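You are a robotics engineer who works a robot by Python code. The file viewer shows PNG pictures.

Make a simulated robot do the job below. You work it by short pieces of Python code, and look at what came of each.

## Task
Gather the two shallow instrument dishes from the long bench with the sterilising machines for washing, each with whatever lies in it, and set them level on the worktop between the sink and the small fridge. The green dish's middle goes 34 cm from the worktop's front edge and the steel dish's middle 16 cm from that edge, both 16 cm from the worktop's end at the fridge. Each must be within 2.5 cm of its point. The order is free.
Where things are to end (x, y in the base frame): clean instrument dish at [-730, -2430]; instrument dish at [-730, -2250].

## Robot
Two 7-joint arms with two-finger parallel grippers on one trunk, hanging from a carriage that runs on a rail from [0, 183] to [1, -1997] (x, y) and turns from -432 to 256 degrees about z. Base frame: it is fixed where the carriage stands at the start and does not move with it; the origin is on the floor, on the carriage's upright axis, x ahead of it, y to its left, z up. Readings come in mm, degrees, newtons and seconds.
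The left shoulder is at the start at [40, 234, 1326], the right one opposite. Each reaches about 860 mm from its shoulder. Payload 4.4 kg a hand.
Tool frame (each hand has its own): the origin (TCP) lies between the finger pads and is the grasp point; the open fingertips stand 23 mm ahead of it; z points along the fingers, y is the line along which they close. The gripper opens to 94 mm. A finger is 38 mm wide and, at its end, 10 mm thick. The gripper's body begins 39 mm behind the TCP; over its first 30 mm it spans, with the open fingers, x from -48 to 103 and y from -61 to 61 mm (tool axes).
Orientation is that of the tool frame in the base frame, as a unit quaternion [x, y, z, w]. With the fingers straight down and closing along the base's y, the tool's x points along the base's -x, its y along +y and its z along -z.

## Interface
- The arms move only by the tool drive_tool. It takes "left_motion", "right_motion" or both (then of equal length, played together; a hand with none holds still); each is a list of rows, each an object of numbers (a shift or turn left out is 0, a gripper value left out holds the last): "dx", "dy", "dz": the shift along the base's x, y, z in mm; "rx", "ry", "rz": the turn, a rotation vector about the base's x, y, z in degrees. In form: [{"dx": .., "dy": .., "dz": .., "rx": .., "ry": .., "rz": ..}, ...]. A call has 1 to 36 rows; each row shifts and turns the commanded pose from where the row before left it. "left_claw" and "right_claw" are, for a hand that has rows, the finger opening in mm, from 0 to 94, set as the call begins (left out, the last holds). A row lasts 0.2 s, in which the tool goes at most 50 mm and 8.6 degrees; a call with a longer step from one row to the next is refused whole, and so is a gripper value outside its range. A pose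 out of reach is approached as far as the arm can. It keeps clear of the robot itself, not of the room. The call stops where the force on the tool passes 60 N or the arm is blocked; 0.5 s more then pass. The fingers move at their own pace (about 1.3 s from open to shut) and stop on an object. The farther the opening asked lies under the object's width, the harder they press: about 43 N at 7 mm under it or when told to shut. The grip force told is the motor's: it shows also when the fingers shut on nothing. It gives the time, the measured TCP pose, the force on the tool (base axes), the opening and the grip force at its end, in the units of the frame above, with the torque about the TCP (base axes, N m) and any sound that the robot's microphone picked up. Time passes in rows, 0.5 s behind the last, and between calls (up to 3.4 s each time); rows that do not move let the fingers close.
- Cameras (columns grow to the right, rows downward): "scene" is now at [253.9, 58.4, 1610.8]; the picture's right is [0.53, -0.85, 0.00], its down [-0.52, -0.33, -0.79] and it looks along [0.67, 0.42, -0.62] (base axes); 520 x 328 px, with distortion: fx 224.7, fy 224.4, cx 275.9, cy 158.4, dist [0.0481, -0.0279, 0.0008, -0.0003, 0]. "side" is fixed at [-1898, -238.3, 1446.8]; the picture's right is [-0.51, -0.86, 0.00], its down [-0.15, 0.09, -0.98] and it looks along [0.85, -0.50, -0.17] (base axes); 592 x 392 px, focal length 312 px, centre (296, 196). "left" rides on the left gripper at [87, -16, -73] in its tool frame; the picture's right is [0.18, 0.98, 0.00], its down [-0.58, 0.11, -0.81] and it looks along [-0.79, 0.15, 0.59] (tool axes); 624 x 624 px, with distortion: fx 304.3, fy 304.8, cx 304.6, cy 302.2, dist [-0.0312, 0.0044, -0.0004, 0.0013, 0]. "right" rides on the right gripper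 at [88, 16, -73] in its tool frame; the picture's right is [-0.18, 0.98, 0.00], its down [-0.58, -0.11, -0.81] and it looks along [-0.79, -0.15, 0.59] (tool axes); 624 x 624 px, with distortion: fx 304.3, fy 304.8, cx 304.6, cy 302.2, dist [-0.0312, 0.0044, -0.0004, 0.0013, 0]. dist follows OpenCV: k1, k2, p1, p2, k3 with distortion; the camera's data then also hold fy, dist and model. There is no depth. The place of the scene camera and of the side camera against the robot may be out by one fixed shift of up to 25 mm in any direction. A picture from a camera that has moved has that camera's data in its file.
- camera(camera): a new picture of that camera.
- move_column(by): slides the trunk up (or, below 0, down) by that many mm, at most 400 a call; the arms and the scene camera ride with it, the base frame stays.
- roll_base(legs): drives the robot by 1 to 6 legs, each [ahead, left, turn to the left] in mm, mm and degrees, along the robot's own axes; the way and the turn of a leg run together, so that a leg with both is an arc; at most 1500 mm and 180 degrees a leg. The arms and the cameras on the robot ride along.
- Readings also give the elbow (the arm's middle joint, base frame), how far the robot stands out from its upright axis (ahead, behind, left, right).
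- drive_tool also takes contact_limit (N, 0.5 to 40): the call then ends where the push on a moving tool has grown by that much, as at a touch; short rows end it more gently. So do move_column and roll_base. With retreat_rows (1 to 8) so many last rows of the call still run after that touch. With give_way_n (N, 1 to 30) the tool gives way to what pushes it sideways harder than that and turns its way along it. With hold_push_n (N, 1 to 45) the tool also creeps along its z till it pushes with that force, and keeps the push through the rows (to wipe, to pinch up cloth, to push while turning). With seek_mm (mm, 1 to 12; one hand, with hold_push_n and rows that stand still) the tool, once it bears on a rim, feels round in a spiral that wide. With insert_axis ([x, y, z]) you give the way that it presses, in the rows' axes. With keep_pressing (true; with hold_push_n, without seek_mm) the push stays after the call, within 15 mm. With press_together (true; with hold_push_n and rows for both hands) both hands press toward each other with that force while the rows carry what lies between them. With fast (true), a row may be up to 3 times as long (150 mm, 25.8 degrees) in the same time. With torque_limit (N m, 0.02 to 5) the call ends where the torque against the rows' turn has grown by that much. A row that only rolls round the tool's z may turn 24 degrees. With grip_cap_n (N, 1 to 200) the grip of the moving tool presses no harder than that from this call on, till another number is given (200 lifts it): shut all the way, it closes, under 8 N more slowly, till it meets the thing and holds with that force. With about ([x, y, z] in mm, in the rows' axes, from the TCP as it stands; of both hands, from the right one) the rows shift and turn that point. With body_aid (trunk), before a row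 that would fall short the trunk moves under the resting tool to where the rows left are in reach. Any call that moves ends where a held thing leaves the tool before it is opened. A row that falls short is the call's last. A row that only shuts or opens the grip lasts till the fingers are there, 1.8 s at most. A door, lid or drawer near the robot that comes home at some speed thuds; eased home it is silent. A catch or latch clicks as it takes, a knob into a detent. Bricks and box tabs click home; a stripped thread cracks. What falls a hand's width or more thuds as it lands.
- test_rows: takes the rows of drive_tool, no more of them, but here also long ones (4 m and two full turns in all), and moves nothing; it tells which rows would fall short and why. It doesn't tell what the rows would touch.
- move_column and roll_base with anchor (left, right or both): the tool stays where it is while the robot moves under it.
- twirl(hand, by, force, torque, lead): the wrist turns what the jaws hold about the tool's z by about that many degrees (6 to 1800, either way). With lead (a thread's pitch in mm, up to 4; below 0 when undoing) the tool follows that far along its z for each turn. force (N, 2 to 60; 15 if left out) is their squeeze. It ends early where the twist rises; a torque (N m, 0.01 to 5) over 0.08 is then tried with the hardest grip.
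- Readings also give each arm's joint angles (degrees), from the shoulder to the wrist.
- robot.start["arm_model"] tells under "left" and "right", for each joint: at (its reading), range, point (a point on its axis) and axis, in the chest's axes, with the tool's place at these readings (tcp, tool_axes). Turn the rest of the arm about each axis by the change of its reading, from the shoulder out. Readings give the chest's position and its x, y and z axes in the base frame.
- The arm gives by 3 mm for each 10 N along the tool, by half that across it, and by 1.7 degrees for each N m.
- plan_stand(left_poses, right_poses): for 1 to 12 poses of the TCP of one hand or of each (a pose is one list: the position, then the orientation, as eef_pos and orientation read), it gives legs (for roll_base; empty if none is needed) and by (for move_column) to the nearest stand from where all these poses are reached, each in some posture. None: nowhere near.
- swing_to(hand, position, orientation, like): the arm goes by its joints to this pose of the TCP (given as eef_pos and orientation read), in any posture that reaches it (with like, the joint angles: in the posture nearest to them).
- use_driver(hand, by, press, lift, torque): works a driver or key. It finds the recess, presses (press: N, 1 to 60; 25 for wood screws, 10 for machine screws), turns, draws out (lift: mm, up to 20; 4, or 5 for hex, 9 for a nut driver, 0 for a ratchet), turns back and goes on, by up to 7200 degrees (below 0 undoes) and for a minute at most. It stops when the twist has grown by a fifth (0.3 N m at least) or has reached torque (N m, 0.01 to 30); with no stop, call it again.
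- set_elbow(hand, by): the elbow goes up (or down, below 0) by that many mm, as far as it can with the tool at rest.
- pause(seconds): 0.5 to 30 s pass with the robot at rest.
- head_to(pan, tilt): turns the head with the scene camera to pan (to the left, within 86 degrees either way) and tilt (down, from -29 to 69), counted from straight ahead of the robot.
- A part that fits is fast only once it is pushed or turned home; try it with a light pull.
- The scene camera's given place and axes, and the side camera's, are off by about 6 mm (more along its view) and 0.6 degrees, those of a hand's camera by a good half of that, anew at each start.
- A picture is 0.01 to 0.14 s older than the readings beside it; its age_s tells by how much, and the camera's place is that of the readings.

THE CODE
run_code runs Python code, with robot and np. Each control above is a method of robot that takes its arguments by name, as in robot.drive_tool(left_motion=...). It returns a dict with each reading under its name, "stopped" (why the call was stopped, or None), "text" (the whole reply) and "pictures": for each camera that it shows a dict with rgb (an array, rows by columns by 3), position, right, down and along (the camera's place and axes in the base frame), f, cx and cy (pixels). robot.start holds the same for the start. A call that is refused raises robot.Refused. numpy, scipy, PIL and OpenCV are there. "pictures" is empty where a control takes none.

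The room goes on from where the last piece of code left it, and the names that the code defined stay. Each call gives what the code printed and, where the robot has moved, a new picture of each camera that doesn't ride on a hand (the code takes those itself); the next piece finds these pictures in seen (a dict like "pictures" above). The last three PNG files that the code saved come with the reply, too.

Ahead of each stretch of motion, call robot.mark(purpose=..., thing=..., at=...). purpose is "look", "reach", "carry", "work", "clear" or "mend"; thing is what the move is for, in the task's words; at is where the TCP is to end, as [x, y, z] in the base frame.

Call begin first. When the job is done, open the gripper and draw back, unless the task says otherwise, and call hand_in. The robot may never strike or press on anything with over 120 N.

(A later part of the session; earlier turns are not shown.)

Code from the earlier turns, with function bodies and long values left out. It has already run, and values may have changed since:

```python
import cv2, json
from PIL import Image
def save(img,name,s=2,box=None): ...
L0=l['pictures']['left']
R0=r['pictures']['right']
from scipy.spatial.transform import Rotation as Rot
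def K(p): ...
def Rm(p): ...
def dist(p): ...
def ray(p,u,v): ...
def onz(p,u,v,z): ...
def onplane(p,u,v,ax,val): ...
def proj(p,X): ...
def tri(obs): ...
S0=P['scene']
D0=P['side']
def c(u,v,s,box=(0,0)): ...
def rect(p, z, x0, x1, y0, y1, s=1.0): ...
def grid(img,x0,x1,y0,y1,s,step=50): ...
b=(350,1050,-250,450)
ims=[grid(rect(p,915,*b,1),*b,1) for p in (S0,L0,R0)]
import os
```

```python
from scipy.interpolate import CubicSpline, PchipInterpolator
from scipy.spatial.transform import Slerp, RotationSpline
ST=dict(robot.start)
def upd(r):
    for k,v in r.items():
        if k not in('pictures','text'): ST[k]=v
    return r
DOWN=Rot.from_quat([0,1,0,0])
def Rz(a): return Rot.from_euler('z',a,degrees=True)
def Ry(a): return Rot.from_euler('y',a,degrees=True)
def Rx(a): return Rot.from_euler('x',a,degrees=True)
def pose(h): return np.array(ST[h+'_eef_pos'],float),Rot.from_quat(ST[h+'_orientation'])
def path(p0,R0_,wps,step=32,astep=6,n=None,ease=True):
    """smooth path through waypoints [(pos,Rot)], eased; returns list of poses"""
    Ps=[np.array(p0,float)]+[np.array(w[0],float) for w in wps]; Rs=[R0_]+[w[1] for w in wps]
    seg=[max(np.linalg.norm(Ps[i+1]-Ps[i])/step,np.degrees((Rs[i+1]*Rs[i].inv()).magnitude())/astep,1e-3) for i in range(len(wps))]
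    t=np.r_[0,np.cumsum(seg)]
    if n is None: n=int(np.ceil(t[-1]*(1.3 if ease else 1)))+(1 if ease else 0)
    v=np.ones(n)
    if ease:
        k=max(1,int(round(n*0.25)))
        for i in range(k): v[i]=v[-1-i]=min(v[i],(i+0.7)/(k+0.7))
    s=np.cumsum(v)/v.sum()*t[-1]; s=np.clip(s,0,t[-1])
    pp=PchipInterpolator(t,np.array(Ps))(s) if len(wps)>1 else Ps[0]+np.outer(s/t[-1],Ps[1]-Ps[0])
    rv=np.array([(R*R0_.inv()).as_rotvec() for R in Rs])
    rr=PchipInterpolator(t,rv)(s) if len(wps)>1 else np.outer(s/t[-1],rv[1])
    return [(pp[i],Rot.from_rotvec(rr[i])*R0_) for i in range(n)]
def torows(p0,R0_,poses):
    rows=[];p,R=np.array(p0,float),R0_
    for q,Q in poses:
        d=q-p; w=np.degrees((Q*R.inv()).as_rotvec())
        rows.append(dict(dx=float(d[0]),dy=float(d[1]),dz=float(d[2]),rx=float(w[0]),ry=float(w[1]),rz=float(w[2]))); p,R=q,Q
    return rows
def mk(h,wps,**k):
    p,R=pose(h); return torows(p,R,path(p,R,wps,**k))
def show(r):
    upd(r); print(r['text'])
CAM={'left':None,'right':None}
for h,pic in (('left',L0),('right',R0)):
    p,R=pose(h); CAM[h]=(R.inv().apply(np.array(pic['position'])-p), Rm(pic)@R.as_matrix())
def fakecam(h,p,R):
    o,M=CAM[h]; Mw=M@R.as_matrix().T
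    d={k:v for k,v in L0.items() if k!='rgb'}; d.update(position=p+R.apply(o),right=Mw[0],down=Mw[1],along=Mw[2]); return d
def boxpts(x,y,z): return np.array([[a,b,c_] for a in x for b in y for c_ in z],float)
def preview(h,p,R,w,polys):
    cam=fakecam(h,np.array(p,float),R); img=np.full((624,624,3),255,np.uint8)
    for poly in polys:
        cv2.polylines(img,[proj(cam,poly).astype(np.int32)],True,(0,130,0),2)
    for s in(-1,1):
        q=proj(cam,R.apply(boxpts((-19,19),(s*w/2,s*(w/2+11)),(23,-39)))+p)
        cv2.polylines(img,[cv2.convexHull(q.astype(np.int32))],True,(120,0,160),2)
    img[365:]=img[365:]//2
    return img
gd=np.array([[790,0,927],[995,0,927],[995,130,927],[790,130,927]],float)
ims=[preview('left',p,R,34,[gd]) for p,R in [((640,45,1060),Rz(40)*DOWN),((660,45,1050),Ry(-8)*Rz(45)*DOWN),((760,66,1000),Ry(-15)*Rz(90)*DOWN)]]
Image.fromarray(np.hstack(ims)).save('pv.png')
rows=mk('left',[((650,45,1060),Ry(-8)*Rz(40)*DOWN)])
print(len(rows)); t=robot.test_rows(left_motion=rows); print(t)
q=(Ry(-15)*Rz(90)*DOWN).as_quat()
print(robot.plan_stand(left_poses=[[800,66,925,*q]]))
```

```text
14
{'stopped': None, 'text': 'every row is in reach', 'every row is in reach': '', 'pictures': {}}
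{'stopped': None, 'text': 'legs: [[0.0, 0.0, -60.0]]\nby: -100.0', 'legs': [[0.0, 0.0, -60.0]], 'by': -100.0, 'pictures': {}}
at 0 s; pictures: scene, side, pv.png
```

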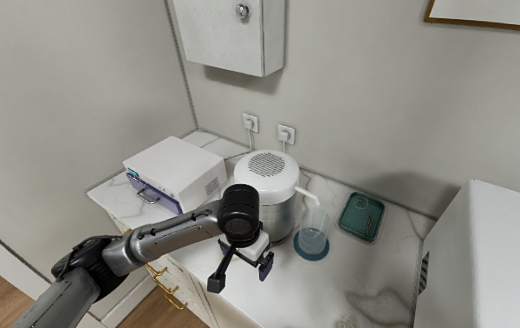

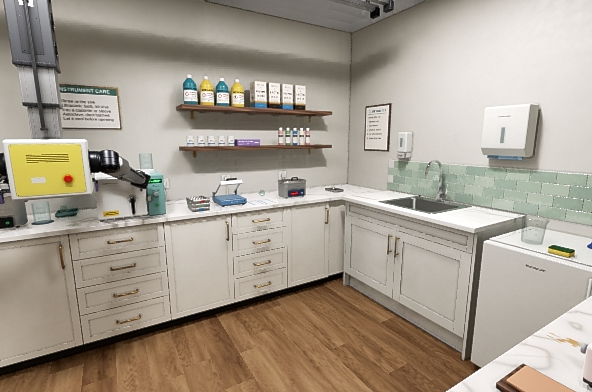

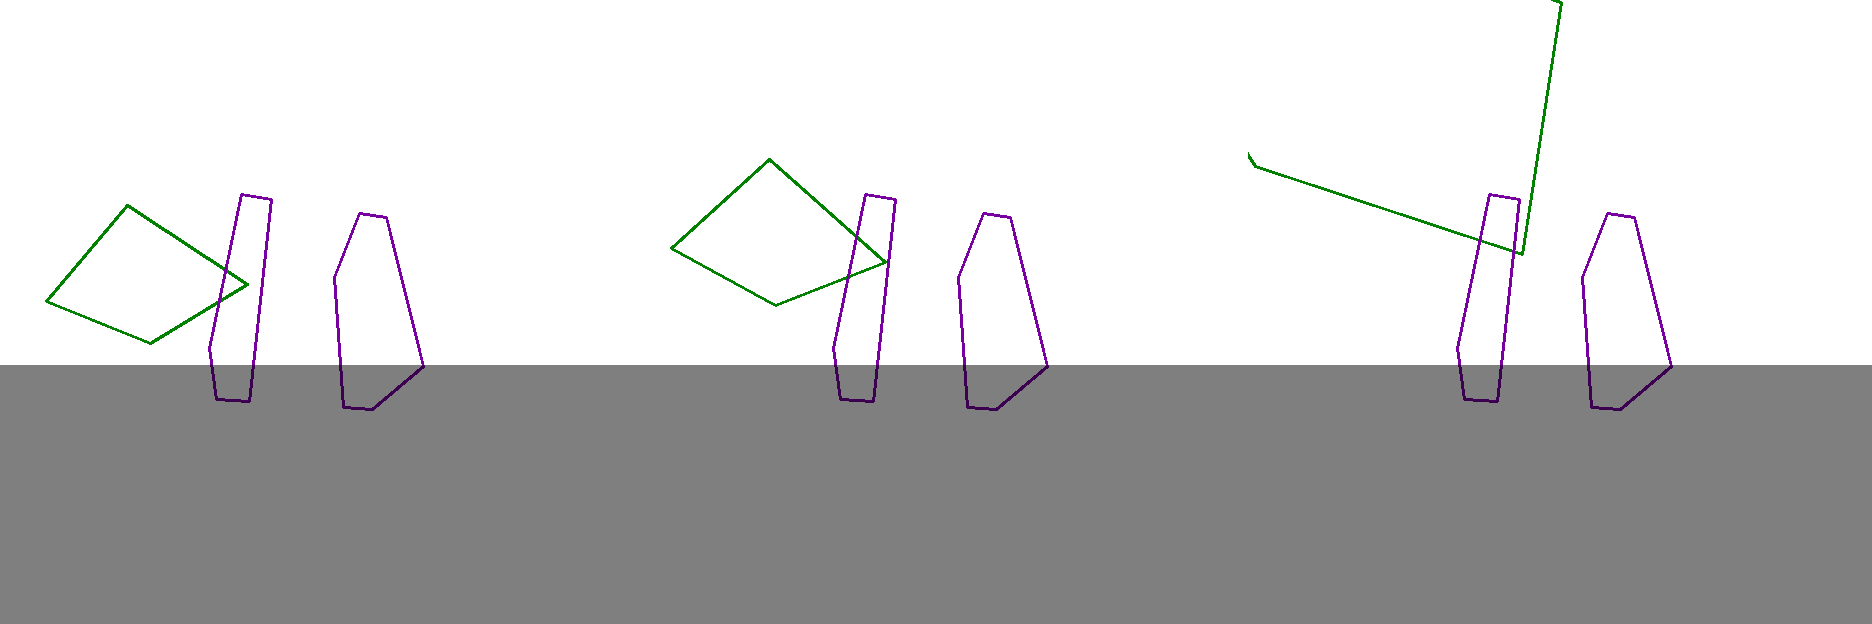

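View /workdir/runs/start0/pv.png

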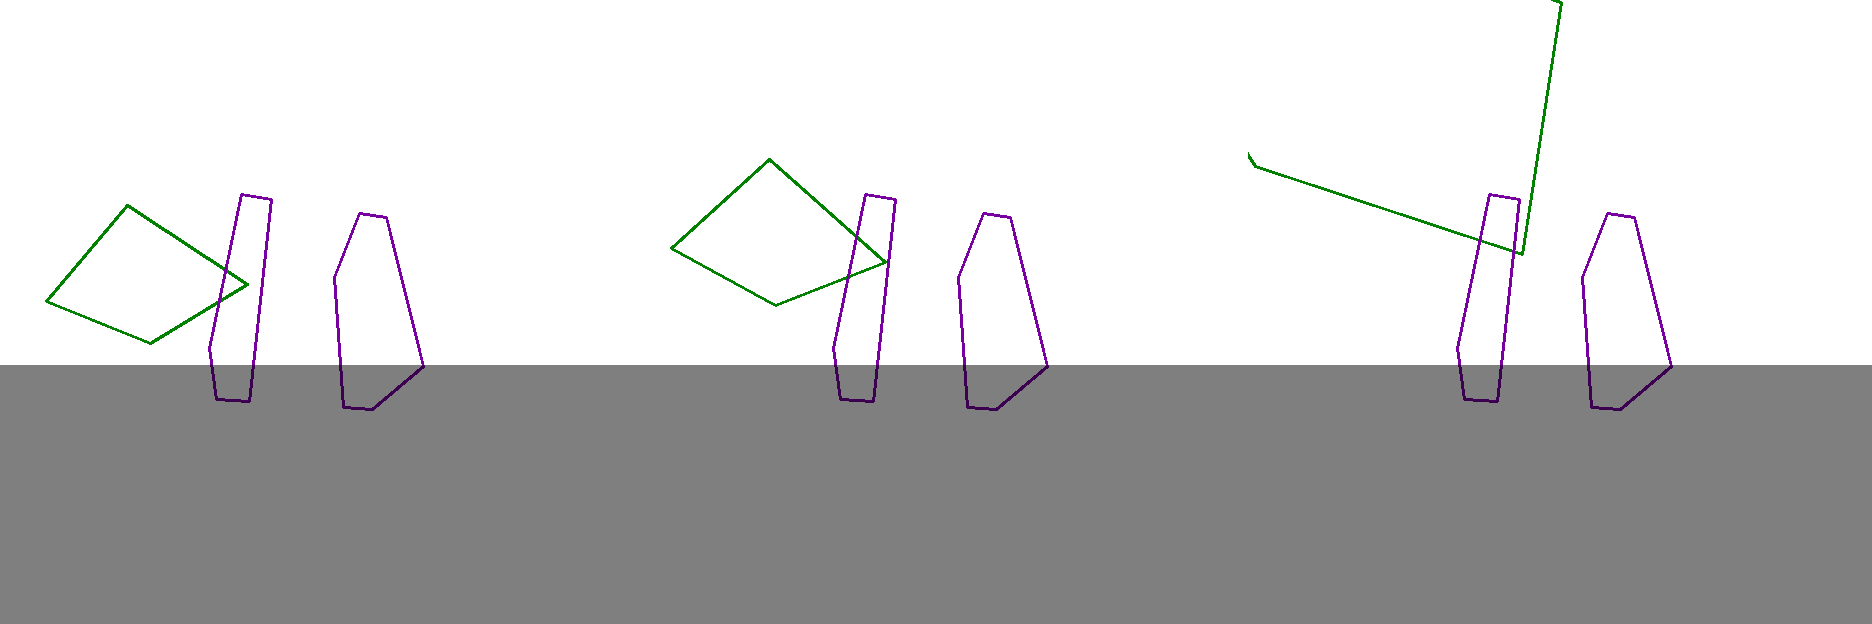

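```python
robot.mark(purpose='reach',thing='green dish',at=[660,45,1050])
rows=mk('left',[((660,45,1050),Ry(-8)*Rz(45)*DOWN)])
r=robot.drive_tool(left_motion=rows,left_claw=32); show(r)
L1=robot.camera(camera='left')['pictures']['left']
save(L1['rgb'],'l1.png',2); save(L1['rgb'],'l1z.png',5,(20,130,300,330))
```

```text
time: 3.2
left_eef_pos: [661.7, 46.0, 1050.2]
left_orientation: [-0.38, 0.922, -0.026, 0.064]
left_ft_force: [0.3, -0.3, 0.5]
left_moment: [-0.03, 0.02, -0.02]
left_width: 32.0
left_grasp_force: 0.1
left_joint angles: [66.6, 7.6, -63.7, 59.7, 52.8, -90.9, 89.3]
left_elbow: [391.0, 254.4, 1189.5]
right_eef_pos: [366.2, -104.3, 1150.5]
right_orientation: [0.0, 1.0, -0.001, 0.0]
right_ft_force: [-0.4, -0.5, 1.2]
right_moment: [0.06, -0.02, 0.02]
right_width: 93.7
right_grasp_force: 0.0
right_joint angles: [61.7, 30.8, -61.5, 130.9, 79.0, -115.1, 91.6]
right_elbow: [343.3, -402.9, 1180.2]
left joints allow a turn about the tool's z of: [270.0, -120.0]
trunk travel left (down, up): [-463.0, 307.0]
robot x, y, heading: [2.2, 0.5, -0.1]
stands out: [708.0, 94.0, 340.0, 479.0]
chest position: [0.1, 0.5, 1327.2]
chest axes: [[1.0, 0.0, 0.0], [0.0, 1.0, 0.0], [0.0, 0.0, 1.0]]
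head pan, tilt: [31.9, 38.1]
at 3 s; pictures: scene, side, l1.png, l1z.png
```

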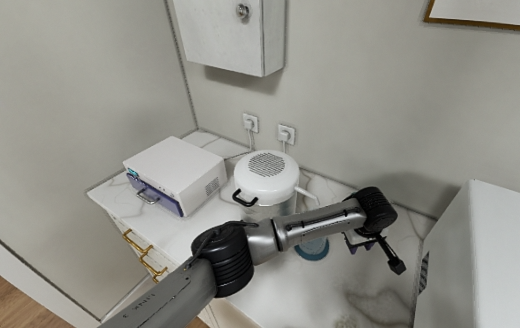

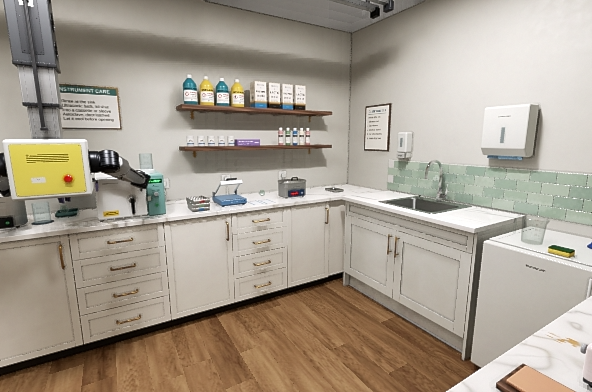

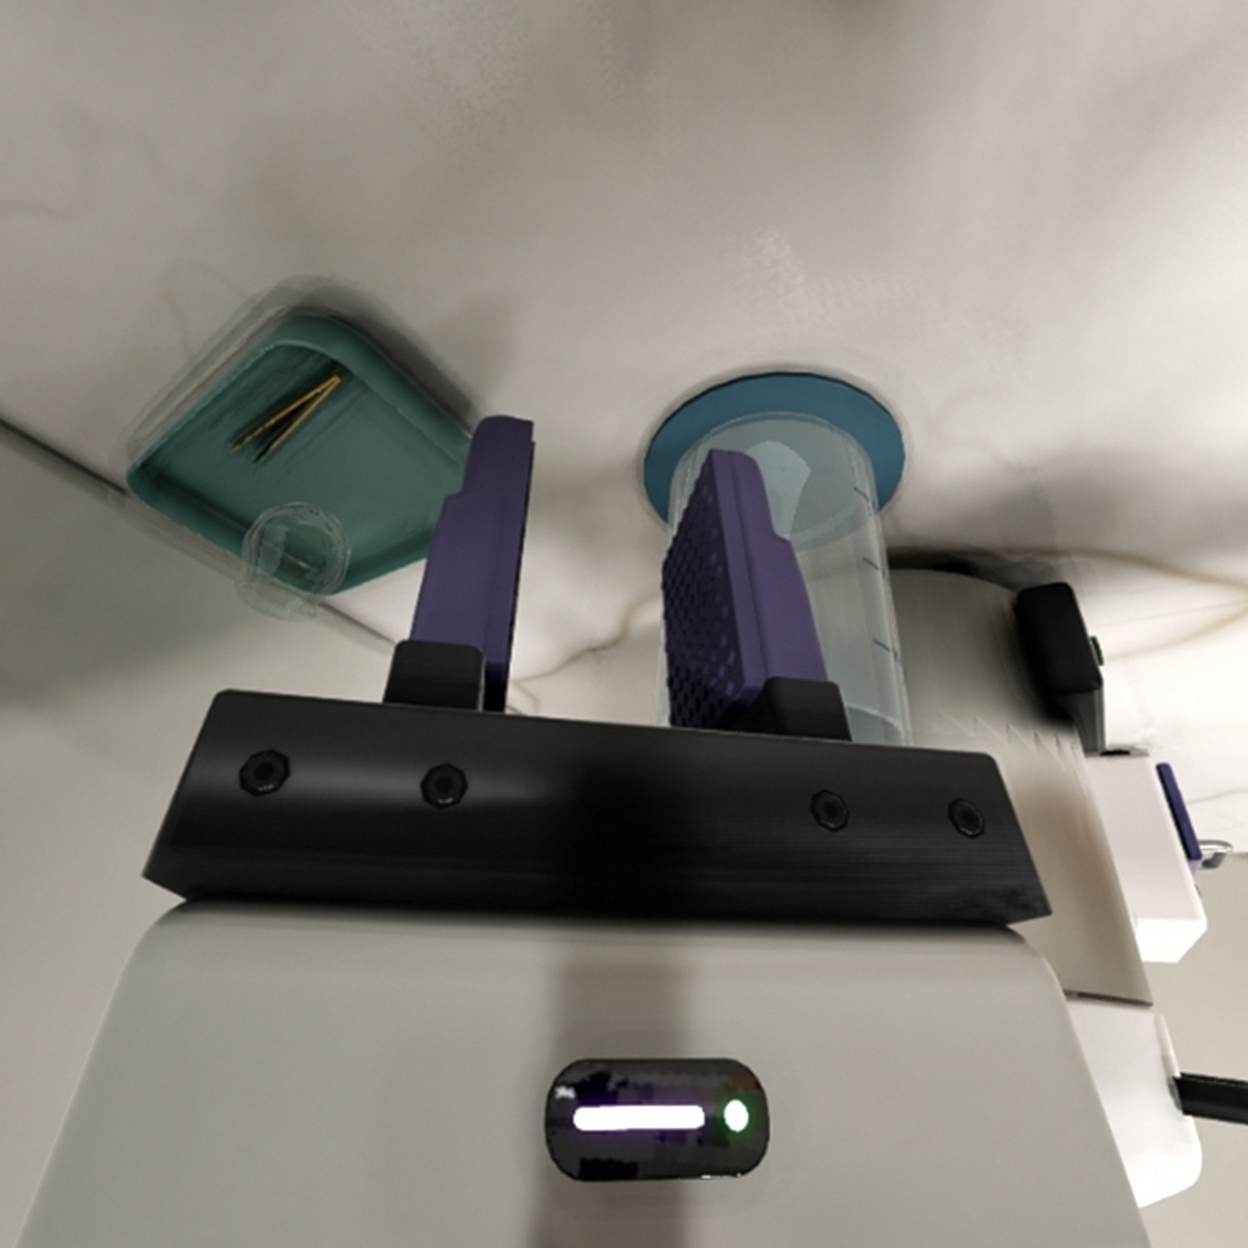

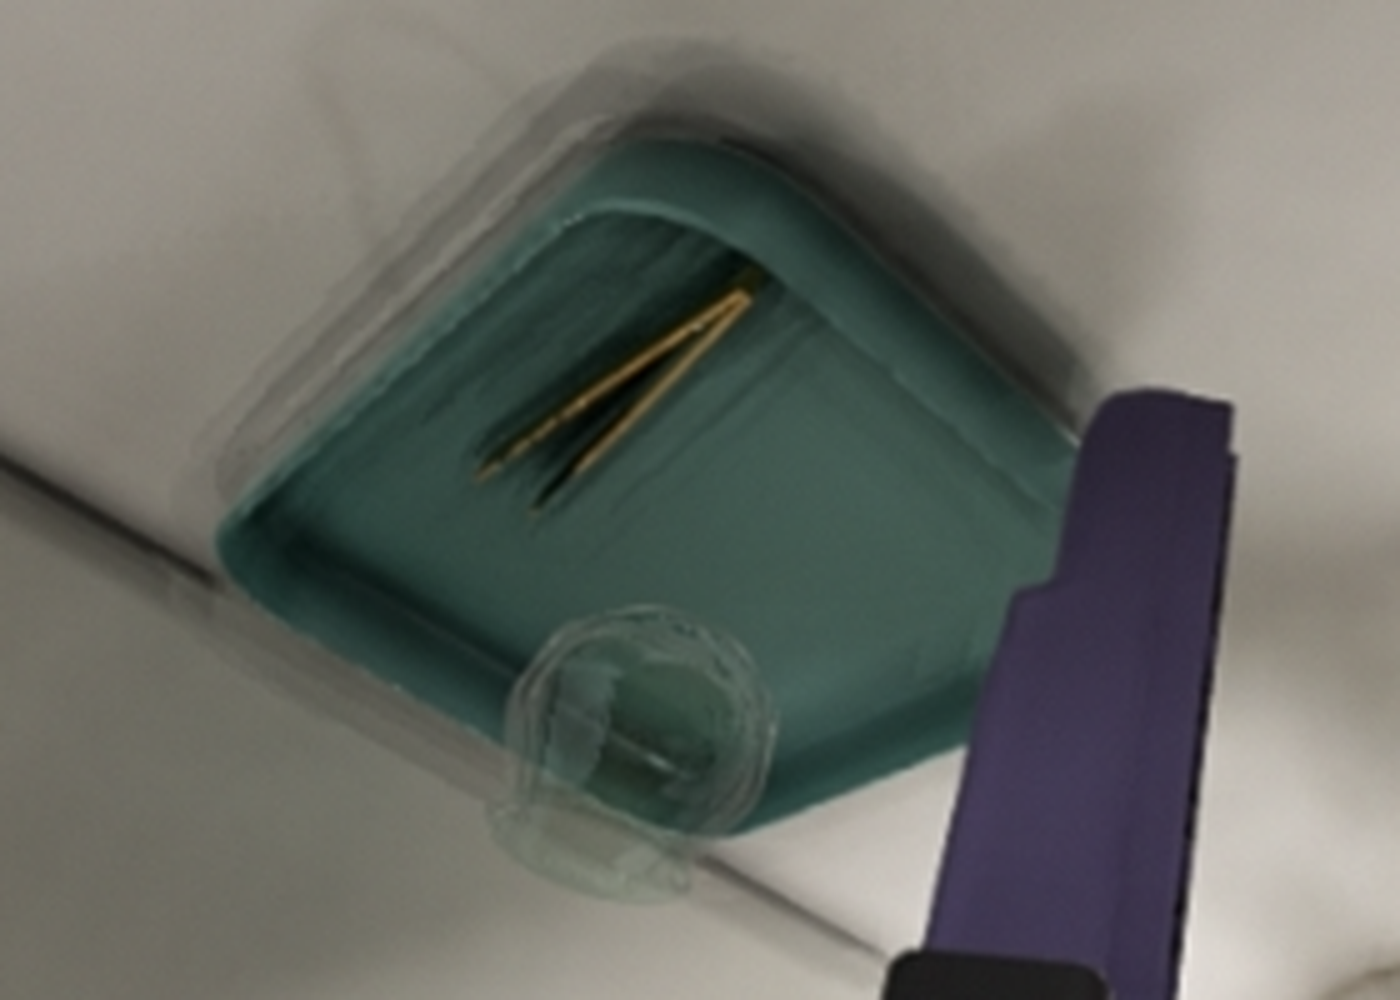

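```python
b=(600,1040,-40,260)
ims=[grid(rect(L1,902,*b,2),*b,2,20),grid(rect(L1,925,*b,2),*b,2,20),grid(rect(S0,925,*b,2),*b,2,20)]
Image.fromarray(np.hstack(ims)).save('rect2.png')
save(R0['rgb'],'r0z.png',12,(385,300,455,360))
print('coaster near/left',onz(L1,*c(790,373,2),904),)
for z in (900,905):
    pts=np.array([onz(L1,*c(u,v,2),z) for u,v in [(645,460),(665,415),(715,383),(790,372),(850,385),(890,415),(905,455),(895,495),(655,505)]])
    p0=np.array([onz(L0,*c(u,v,2),z) for u,v in [(380,480),(420,474),(470,485),(510,510),(524,545),(510,578)]])
    for q in (pts,p0):
        A=np.c_[2*q[:,:2],np.ones(len(q))]; s=np.linalg.lstsq(A,(q[:,:2]**2).sum(1),rcond=None)[0]; print(z,s[:2].round(1),np.sqrt(s[2]+s[0]**2+s[1]**2).round(1))
```

```text
coaster near/left [650.29634726 129.22264541 904.        ]
900 [682. 184.] 61.3
900 [682.  177.9] 59.5
905 [680.1 179.1] 59.9
905 [676.2 178.9] 58.4
at 3 s; pictures: rect2.png, r0z.png
```

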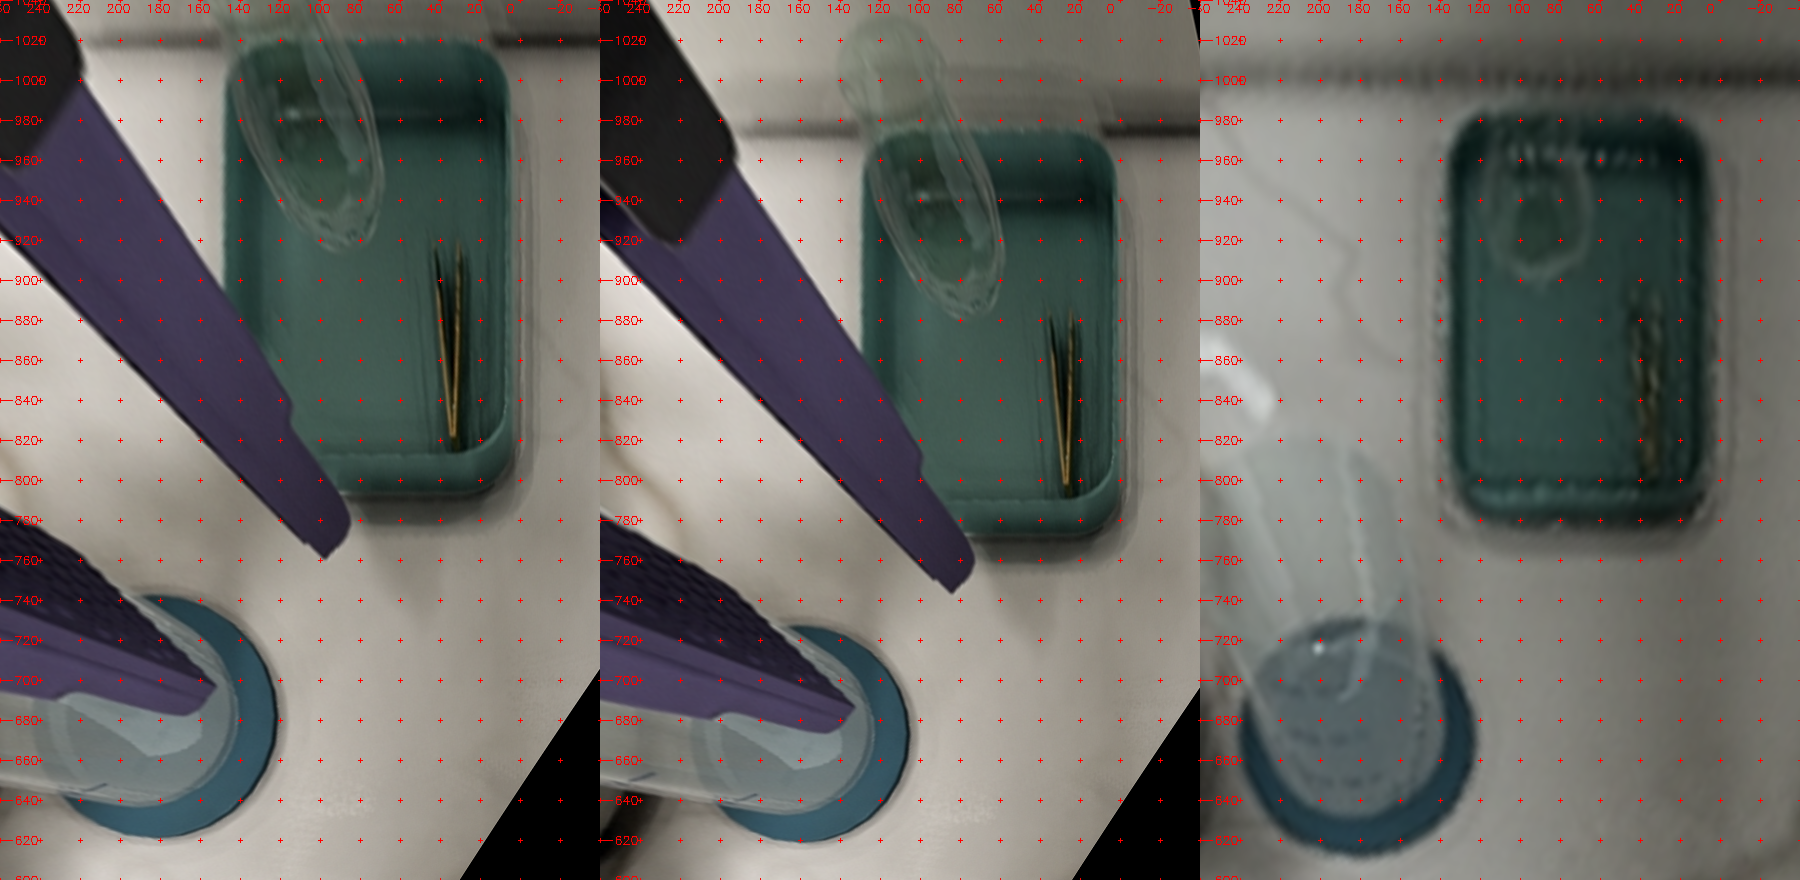

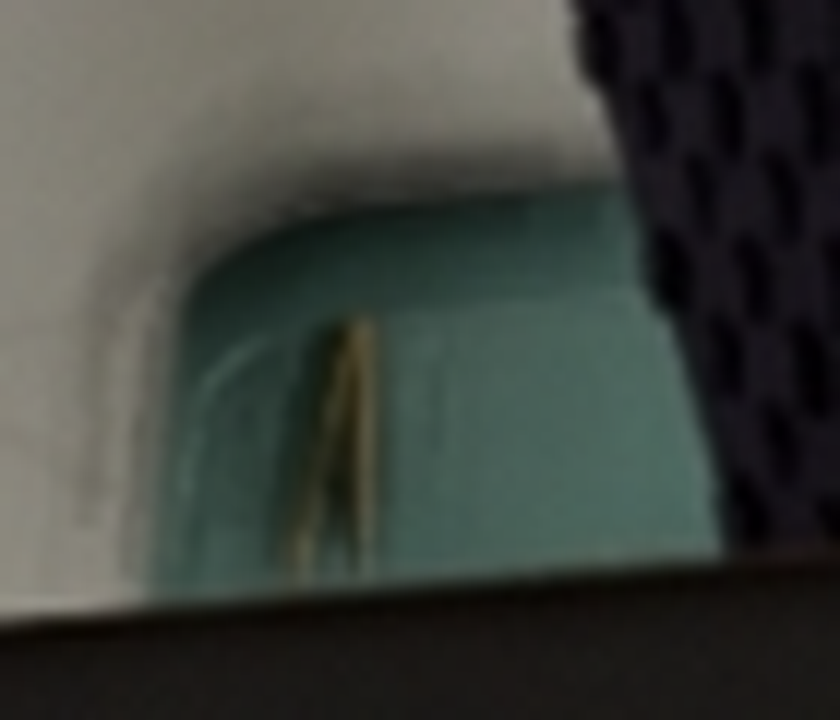

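```python
def leg(dy,turn):
    h=ST['robot x, y, heading'][2]; a=np.radians(h+turn/2); k=np.sinc(np.radians(turn/2)/np.pi)
    return [float(dy*np.sin(a)/k),float(dy*np.cos(a)/k),float(turn)]
robot.mark(purpose='reach',thing='green dish',at=[662,46,1050])
print(leg(-150,-30))
r=robot.roll_base(legs=[leg(-150,-30)],anchor='left'); show(r)
```

```text
[39.52563895822403, -146.48853039440812, -30.0]
time: 8.5
left_eef_pos: [661.6, 45.6, 1050.6]
left_orientation: [-0.382, 0.922, -0.027, 0.065]
left_ft_force: [-0.1, 1.1, 0.4]
left_moment: [0.01, 0.05, -0.03]
left_width: 32.0
left_grasp_force: 0.0
left_joint angles: [39.5, 72.2, -46.3, 99.8, 69.1, -82.1, 98.1]
left_elbow: [418.5, 283.8, 1236.3]
right_eef_pos: [262.7, -422.9, 1150.7]
right_orientation: [0.259, 0.966, 0.0, 0.0]
right_ft_force: [0.1, 0.1, 0.3]
right_moment: [0.02, 0.0, 0.02]
right_width: 93.7
right_grasp_force: 0.1
right_joint angles: [61.7, 30.8, -61.5, 130.9, 79.0, -115.0, 91.6]
right_elbow: [94.5, -672.6, 1180.4]
trunk travel left (down, up): [-463.0, 307.0]
robot x, y, heading: [1.0, -149.2, -29.8]
stands out: [523.0, 94.0, 658.0, 479.0]
chest position: [-0.1, -149.6, 1326.2]
chest axes: [[0.8649, -0.502, 0.0], [0.502, 0.8649, -0.0001], [0.0, 0.0001, 1.0]]
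head pan, tilt: [31.9, 38.1]
at 9 s; pictures: scene, side
```

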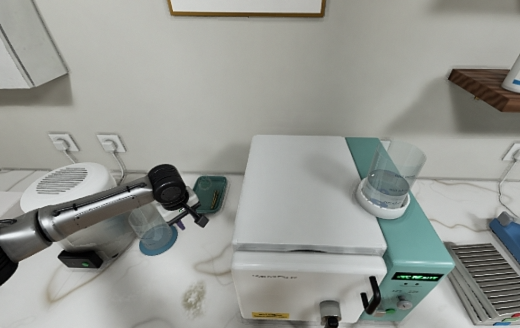

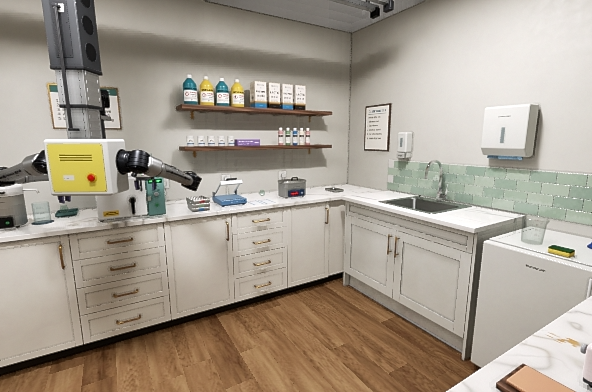

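```python
S1=seen['scene']
RG=Ry(-5)*Rz(90)*DOWN
rows=mk('left',[((740,58,1020),Ry(-6)*Rz(75)*DOWN),((787,66,972),RG)],step=26)
p,R=pose('left'); full=rows+[dict(dx=4,dz=-44)]
print(robot.test_rows(left_motion=full)['text'])
robot.mark(purpose='reach',thing='green dish',at=[787,66,972])
r=robot.drive_tool(left_motion=rows); show(r)
L2=robot.camera(camera='left')['pictures']['left']
save(L2['rgb'],'l2.png',2)
```

```text
every row is in reach
time: 11.1
left_eef_pos: [785.4, 63.9, 970.9]
left_orientation: [-0.706, 0.707, -0.034, 0.031]
left_ft_force: [-0.3, 0.4, 0.2]
left_moment: [0.0, 0.05, -0.02]
left_width: 32.0
left_grasp_force: 0.1
left_joint angles: [48.3, 51.7, -44.2, 55.3, 62.0, -79.8, 115.0]
left_elbow: [464.2, 177.2, 1177.9]
right_eef_pos: [262.7, -422.7, 1150.7]
right_orientation: [0.259, 0.966, 0.0, 0.0]
right_ft_force: [0.1, 0.4, -0.5]
right_moment: [0.01, -0.01, -0.05]
right_width: 93.7
right_grasp_force: 0.1
right_joint angles: [61.7, 30.8, -61.5, 130.9, 79.0, -115.0, 91.6]
right_elbow: [94.5, -672.6, 1180.4]
left joints allow a turn about the tool's z of: [290.0, -60.0]
trunk travel left (down, up): [-463.0, 307.0]
robot x, y, heading: [1.0, -149.2, -29.8]
stands out: [651.0, 94.0, 627.0, 479.0]
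chest position: [-0.2, -149.5, 1326.2]
chest axes: [[0.8649, -0.502, 0.0], [0.502, 0.8649, 0.0], [0.0, 0.0, 1.0]]
head pan, tilt: [31.9, 38.1]
at 11 s; pictures: scene, side, l2.png
```

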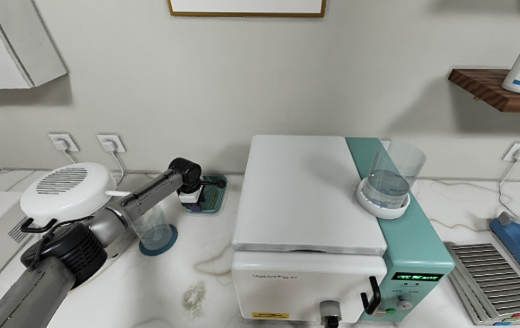

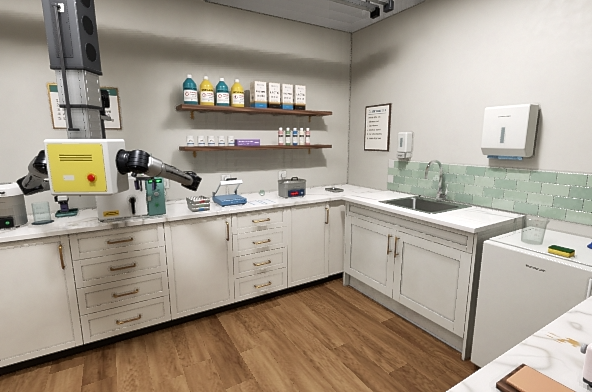

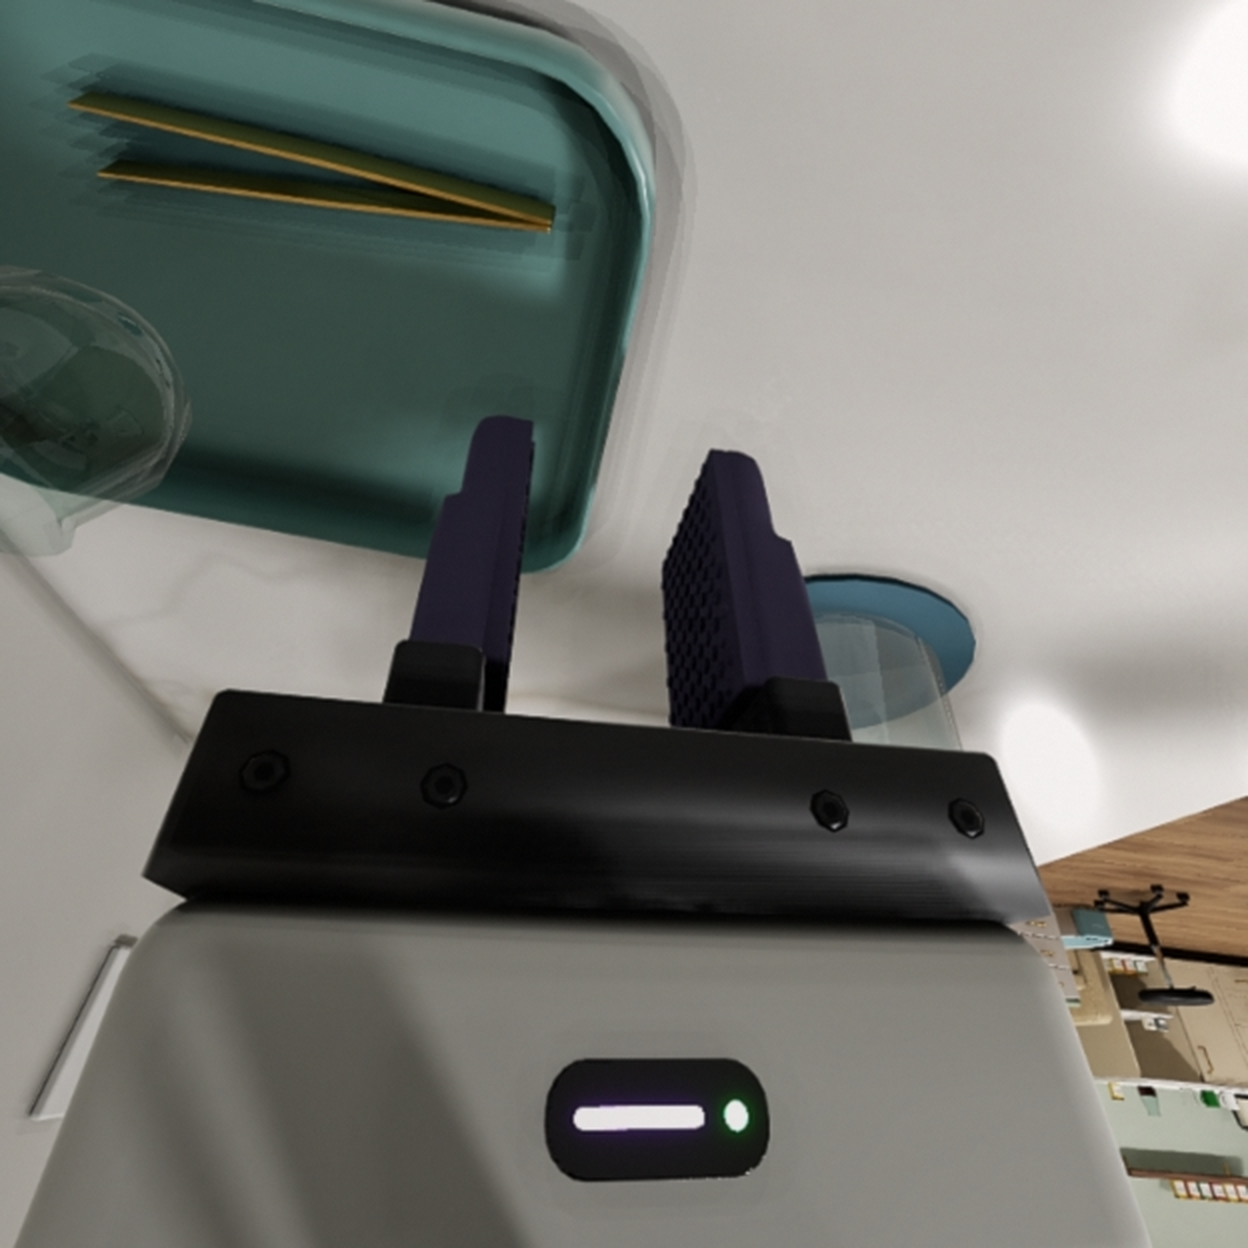

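```python
print(L2['position'])
print('tw tip1',tri([(L1,*c(473,483,5,(20,130))),(L2,*c(68,104,2))]))
print('tw tip2',tri([(L1,*c(531,519,5,(20,130))),(L2,*c(97,175,2))]))
b=(760,1000,-30,160)
ims=[grid(rect(L2,922,*b,4),*b,4,10),grid(rect(L1,922,*b,4),*b,4,10)]
Image.fromarray(np.hstack(ims)).save('rect3.png')
for z in (918,922,926):
    print(z,'L2 front',[onz(L2,*c(u,v,2),z)[:2].round(1) for u,v in [(648,240),(625,350),(590,510)]],'left',[onz(L2,*c(u,v,2),z)[:2].round(1) for u,v in [(400,555),(150,505)]])
    print(z,'L1 front',[onz(L1,*c(u,v,5,(20,130)),z)[:2].round(1) for u,v in [(800,290),(1000,455)]],'left',[onz(L1,*c(u,v,5,(20,130)),z)[:2].round(1) for u,v in [(960,748),(800,810)]],'far',[onz(L1,*c(u,v,5,(20,130)),z)[:2].round(1) for u,v in [(300,628),(480,735)]],'right',[onz(L1,*c(u,v,5,(20,130)),z)[:2].round(1) for u,v in [(500,270),(300,455)]])
save(L2['rgb'],'l2z.png',5,(200,0,380,300))
```

```text
[ 794.5  -22.5 1045.9]
tw tip1 (array([899.9,  27.4, 916.1]), array([0., 0.]))
tw tip2 (array([901. ,  39.8, 914.7]), array([0., 0.]))
918 L2 front [array([789.3,  27.7]), array([789. ,  51.3]), array([789. , 102.3])] left [array([847.2, 139.1]), array([927.5, 137.3])]
918 L1 front [array([796.3,  33.7]), array([794.3,  76.2])] left [array([875.8, 135.7]), array([938.7, 134.7])] far [array([986.9,  28.6]), array([989.4,  73.4])] right [array([839.4,   3.5]), array([922.9,   3.6])]
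922 L2 front [array([789.5,  26.2]), array([789.2,  49. ]), array([789.1,  98.4])] left [array([845.5, 134.1]), array([923.4, 132.3])]
922 L1 front [array([792.3,  32.5]), array([790.4,  74.1])] left [array([870.2, 132.4]), array([931.8, 131.4])] far [array([979.1,  27.4]), array([981.5,  71.4])] right [array([834.6,   2.8]), array([916.4,   3. ])]
926 L2 front [array([789.6,  24.6]), array([789.4,  46.7]), array([789.3,  94.5])] left [array([843.9, 129. ]), array([919.2, 127.3])]
926 L1 front [array([788.4,  31.3]), array([786.5,  72. ])] left [array([864.7, 129.1]), array([925. , 128.1])] far [array([971.3,  26.3]), array([973.7,  69.3])] right [array([829.8,   2.2]), array([909.8,   2.4])]
at 11 s; pictures: rect3.png, l2z.png
```

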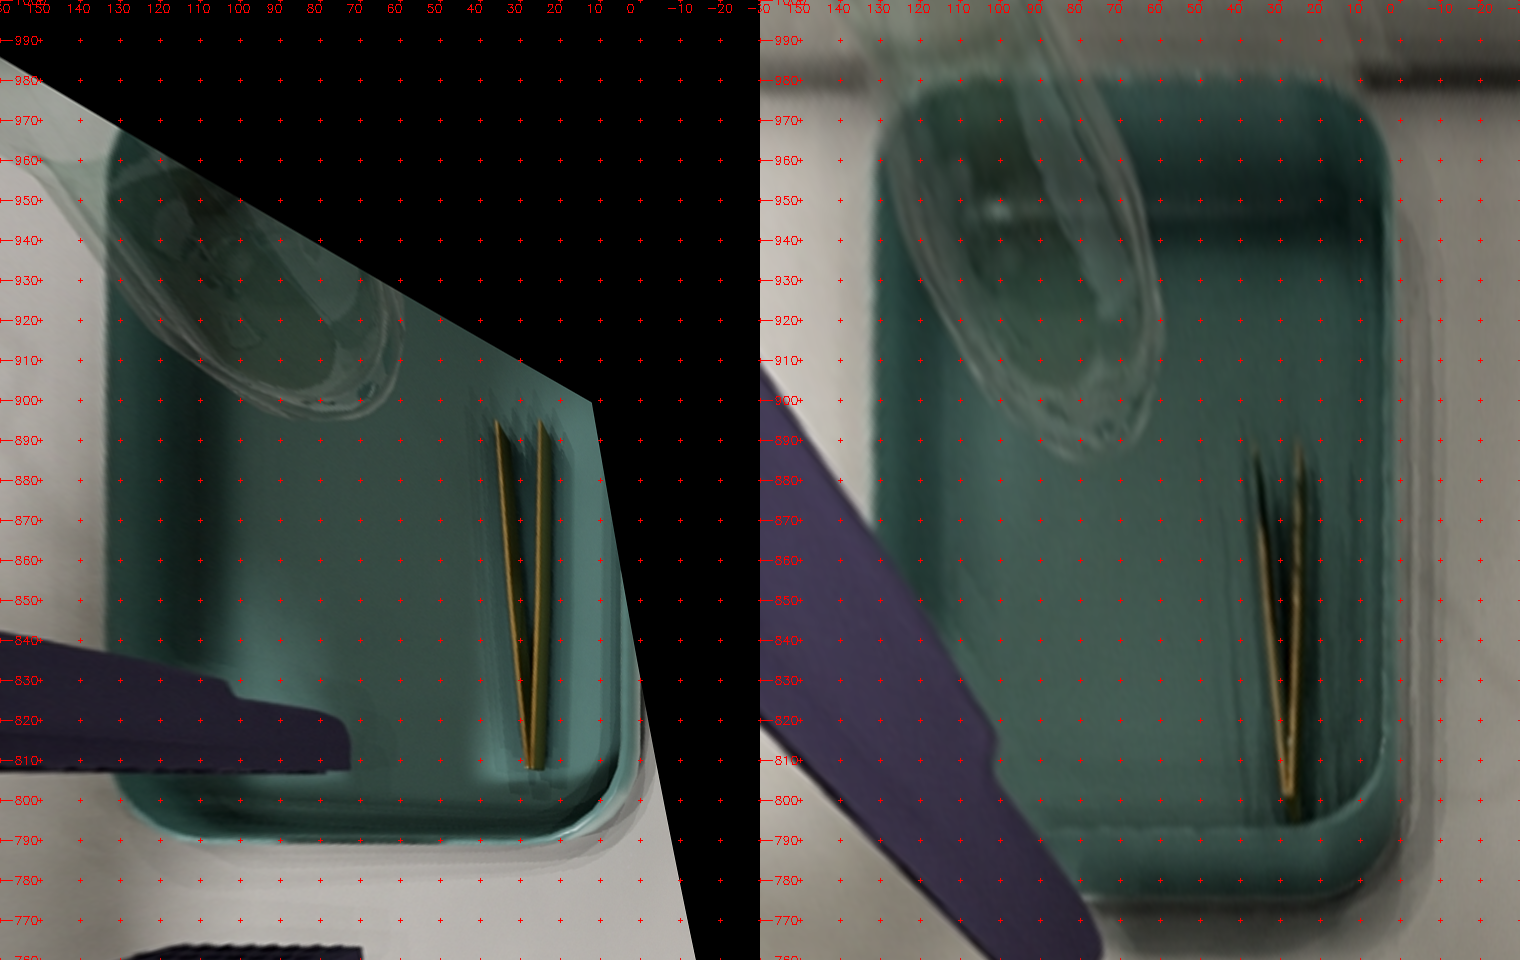

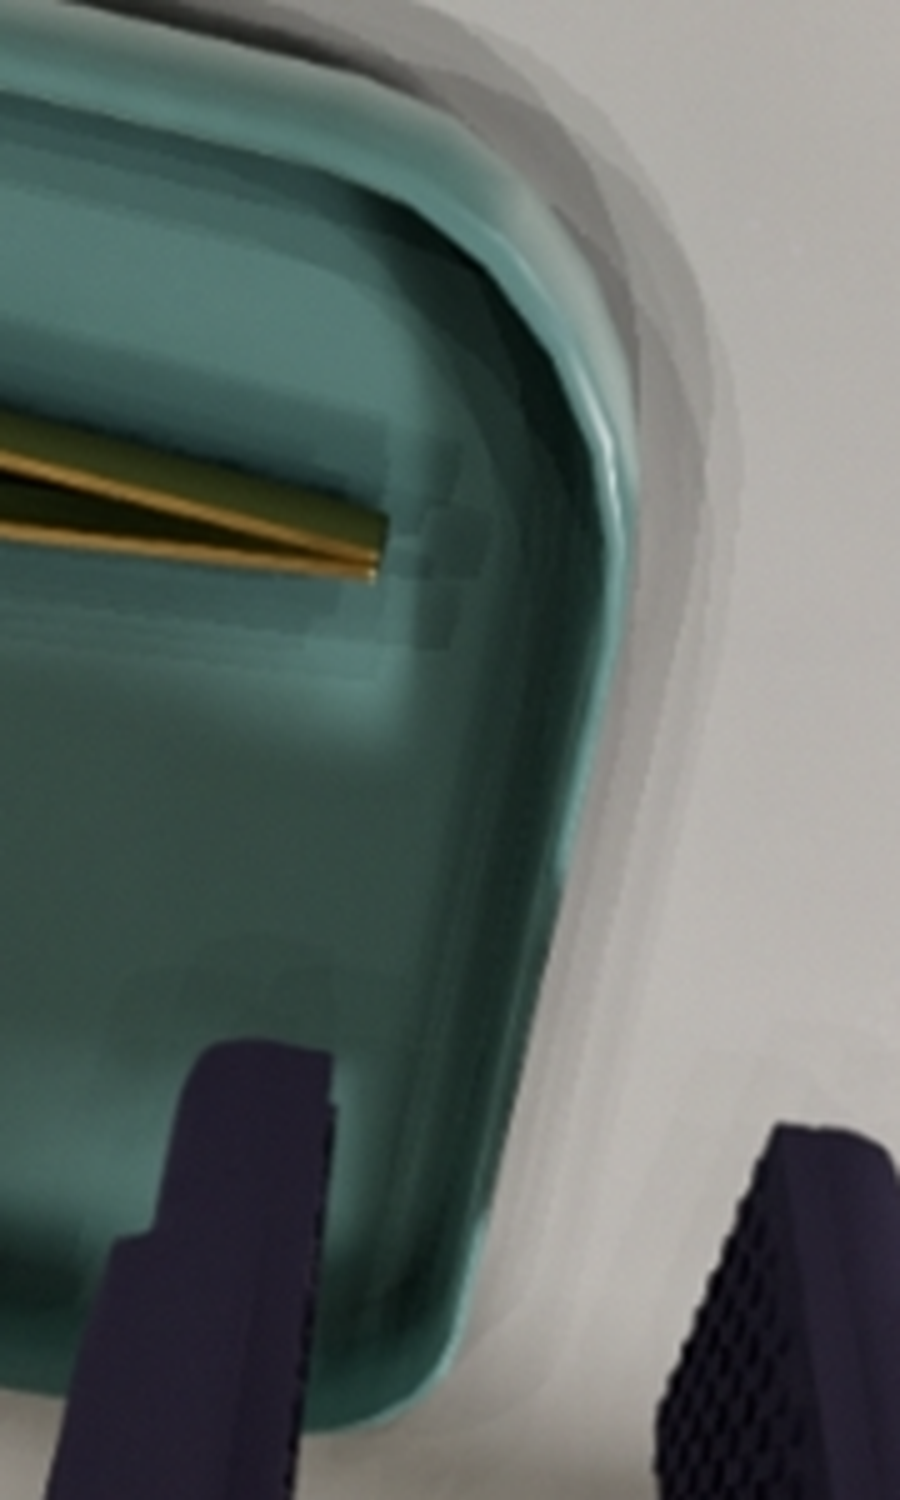

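```python
p,R=pose('left')
print('model tips',proj(L2,R.apply([[19,-16,23],[19,16,23],[15,-16,23],[15,16,23]])+p)*2)
RG=Ry(-4)*Rz(90)*DOWN
robot.mark(purpose='reach',thing='green dish',at=[790.5,67,929])
rows=mk('left',[((790.5,67,929),RG)],step=10)
r=robot.drive_tool(left_motion=rows,contact_limit=5); show(r)
L3=robot.camera(camera='left')['pictures']['left']
save(L3['rgb'],'l3.png',2)
```

```text
model tips [[541.94058887 392.29389387]
 [710.08261563 418.7777833 ]
 [539.8906666  410.47990073]
 [703.69157078 435.55593947]]
time: 13.4
left_eef_pos: [791.5, 67.1, 928.4]
left_orientation: [0.708, -0.706, 0.021, -0.025]
left_ft_force: [-0.1, 0.3, -0.3]
left_moment: [0.01, 0.0, -0.01]
left_width: 32.0
left_grasp_force: 0.2
left_joint angles: [49.0, 46.7, -44.7, 44.2, 60.7, -76.2, 109.8]
left_elbow: [474.0, 146.8, 1162.7]
right_eef_pos: [262.6, -422.7, 1150.6]
right_orientation: [0.259, 0.966, 0.0, 0.0]
right_ft_force: [-0.6, 0.6, 0.0]
right_moment: [0.01, -0.05, 0.01]
right_width: 93.7
right_grasp_force: 0.1
right_joint angles: [61.7, 30.8, -61.5, 130.9, 79.0, -115.0, 91.6]
right_elbow: [94.5, -672.6, 1180.4]
left joints allow a turn about the tool's z of: [280.0, -60.0]
trunk travel left (down, up): [-463.0, 307.0]
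robot x, y, heading: [1.0, -149.2, -29.8]
stands out: [656.0, 94.0, 633.0, 479.0]
chest position: [-0.2, -149.5, 1326.2]
chest axes: [[0.8649, -0.502, 0.0], [0.502, 0.8649, 0.0], [0.0, 0.0, 1.0]]
head pan, tilt: [31.9, 38.1]
at 13 s; pictures: scene, side, l3.png
```

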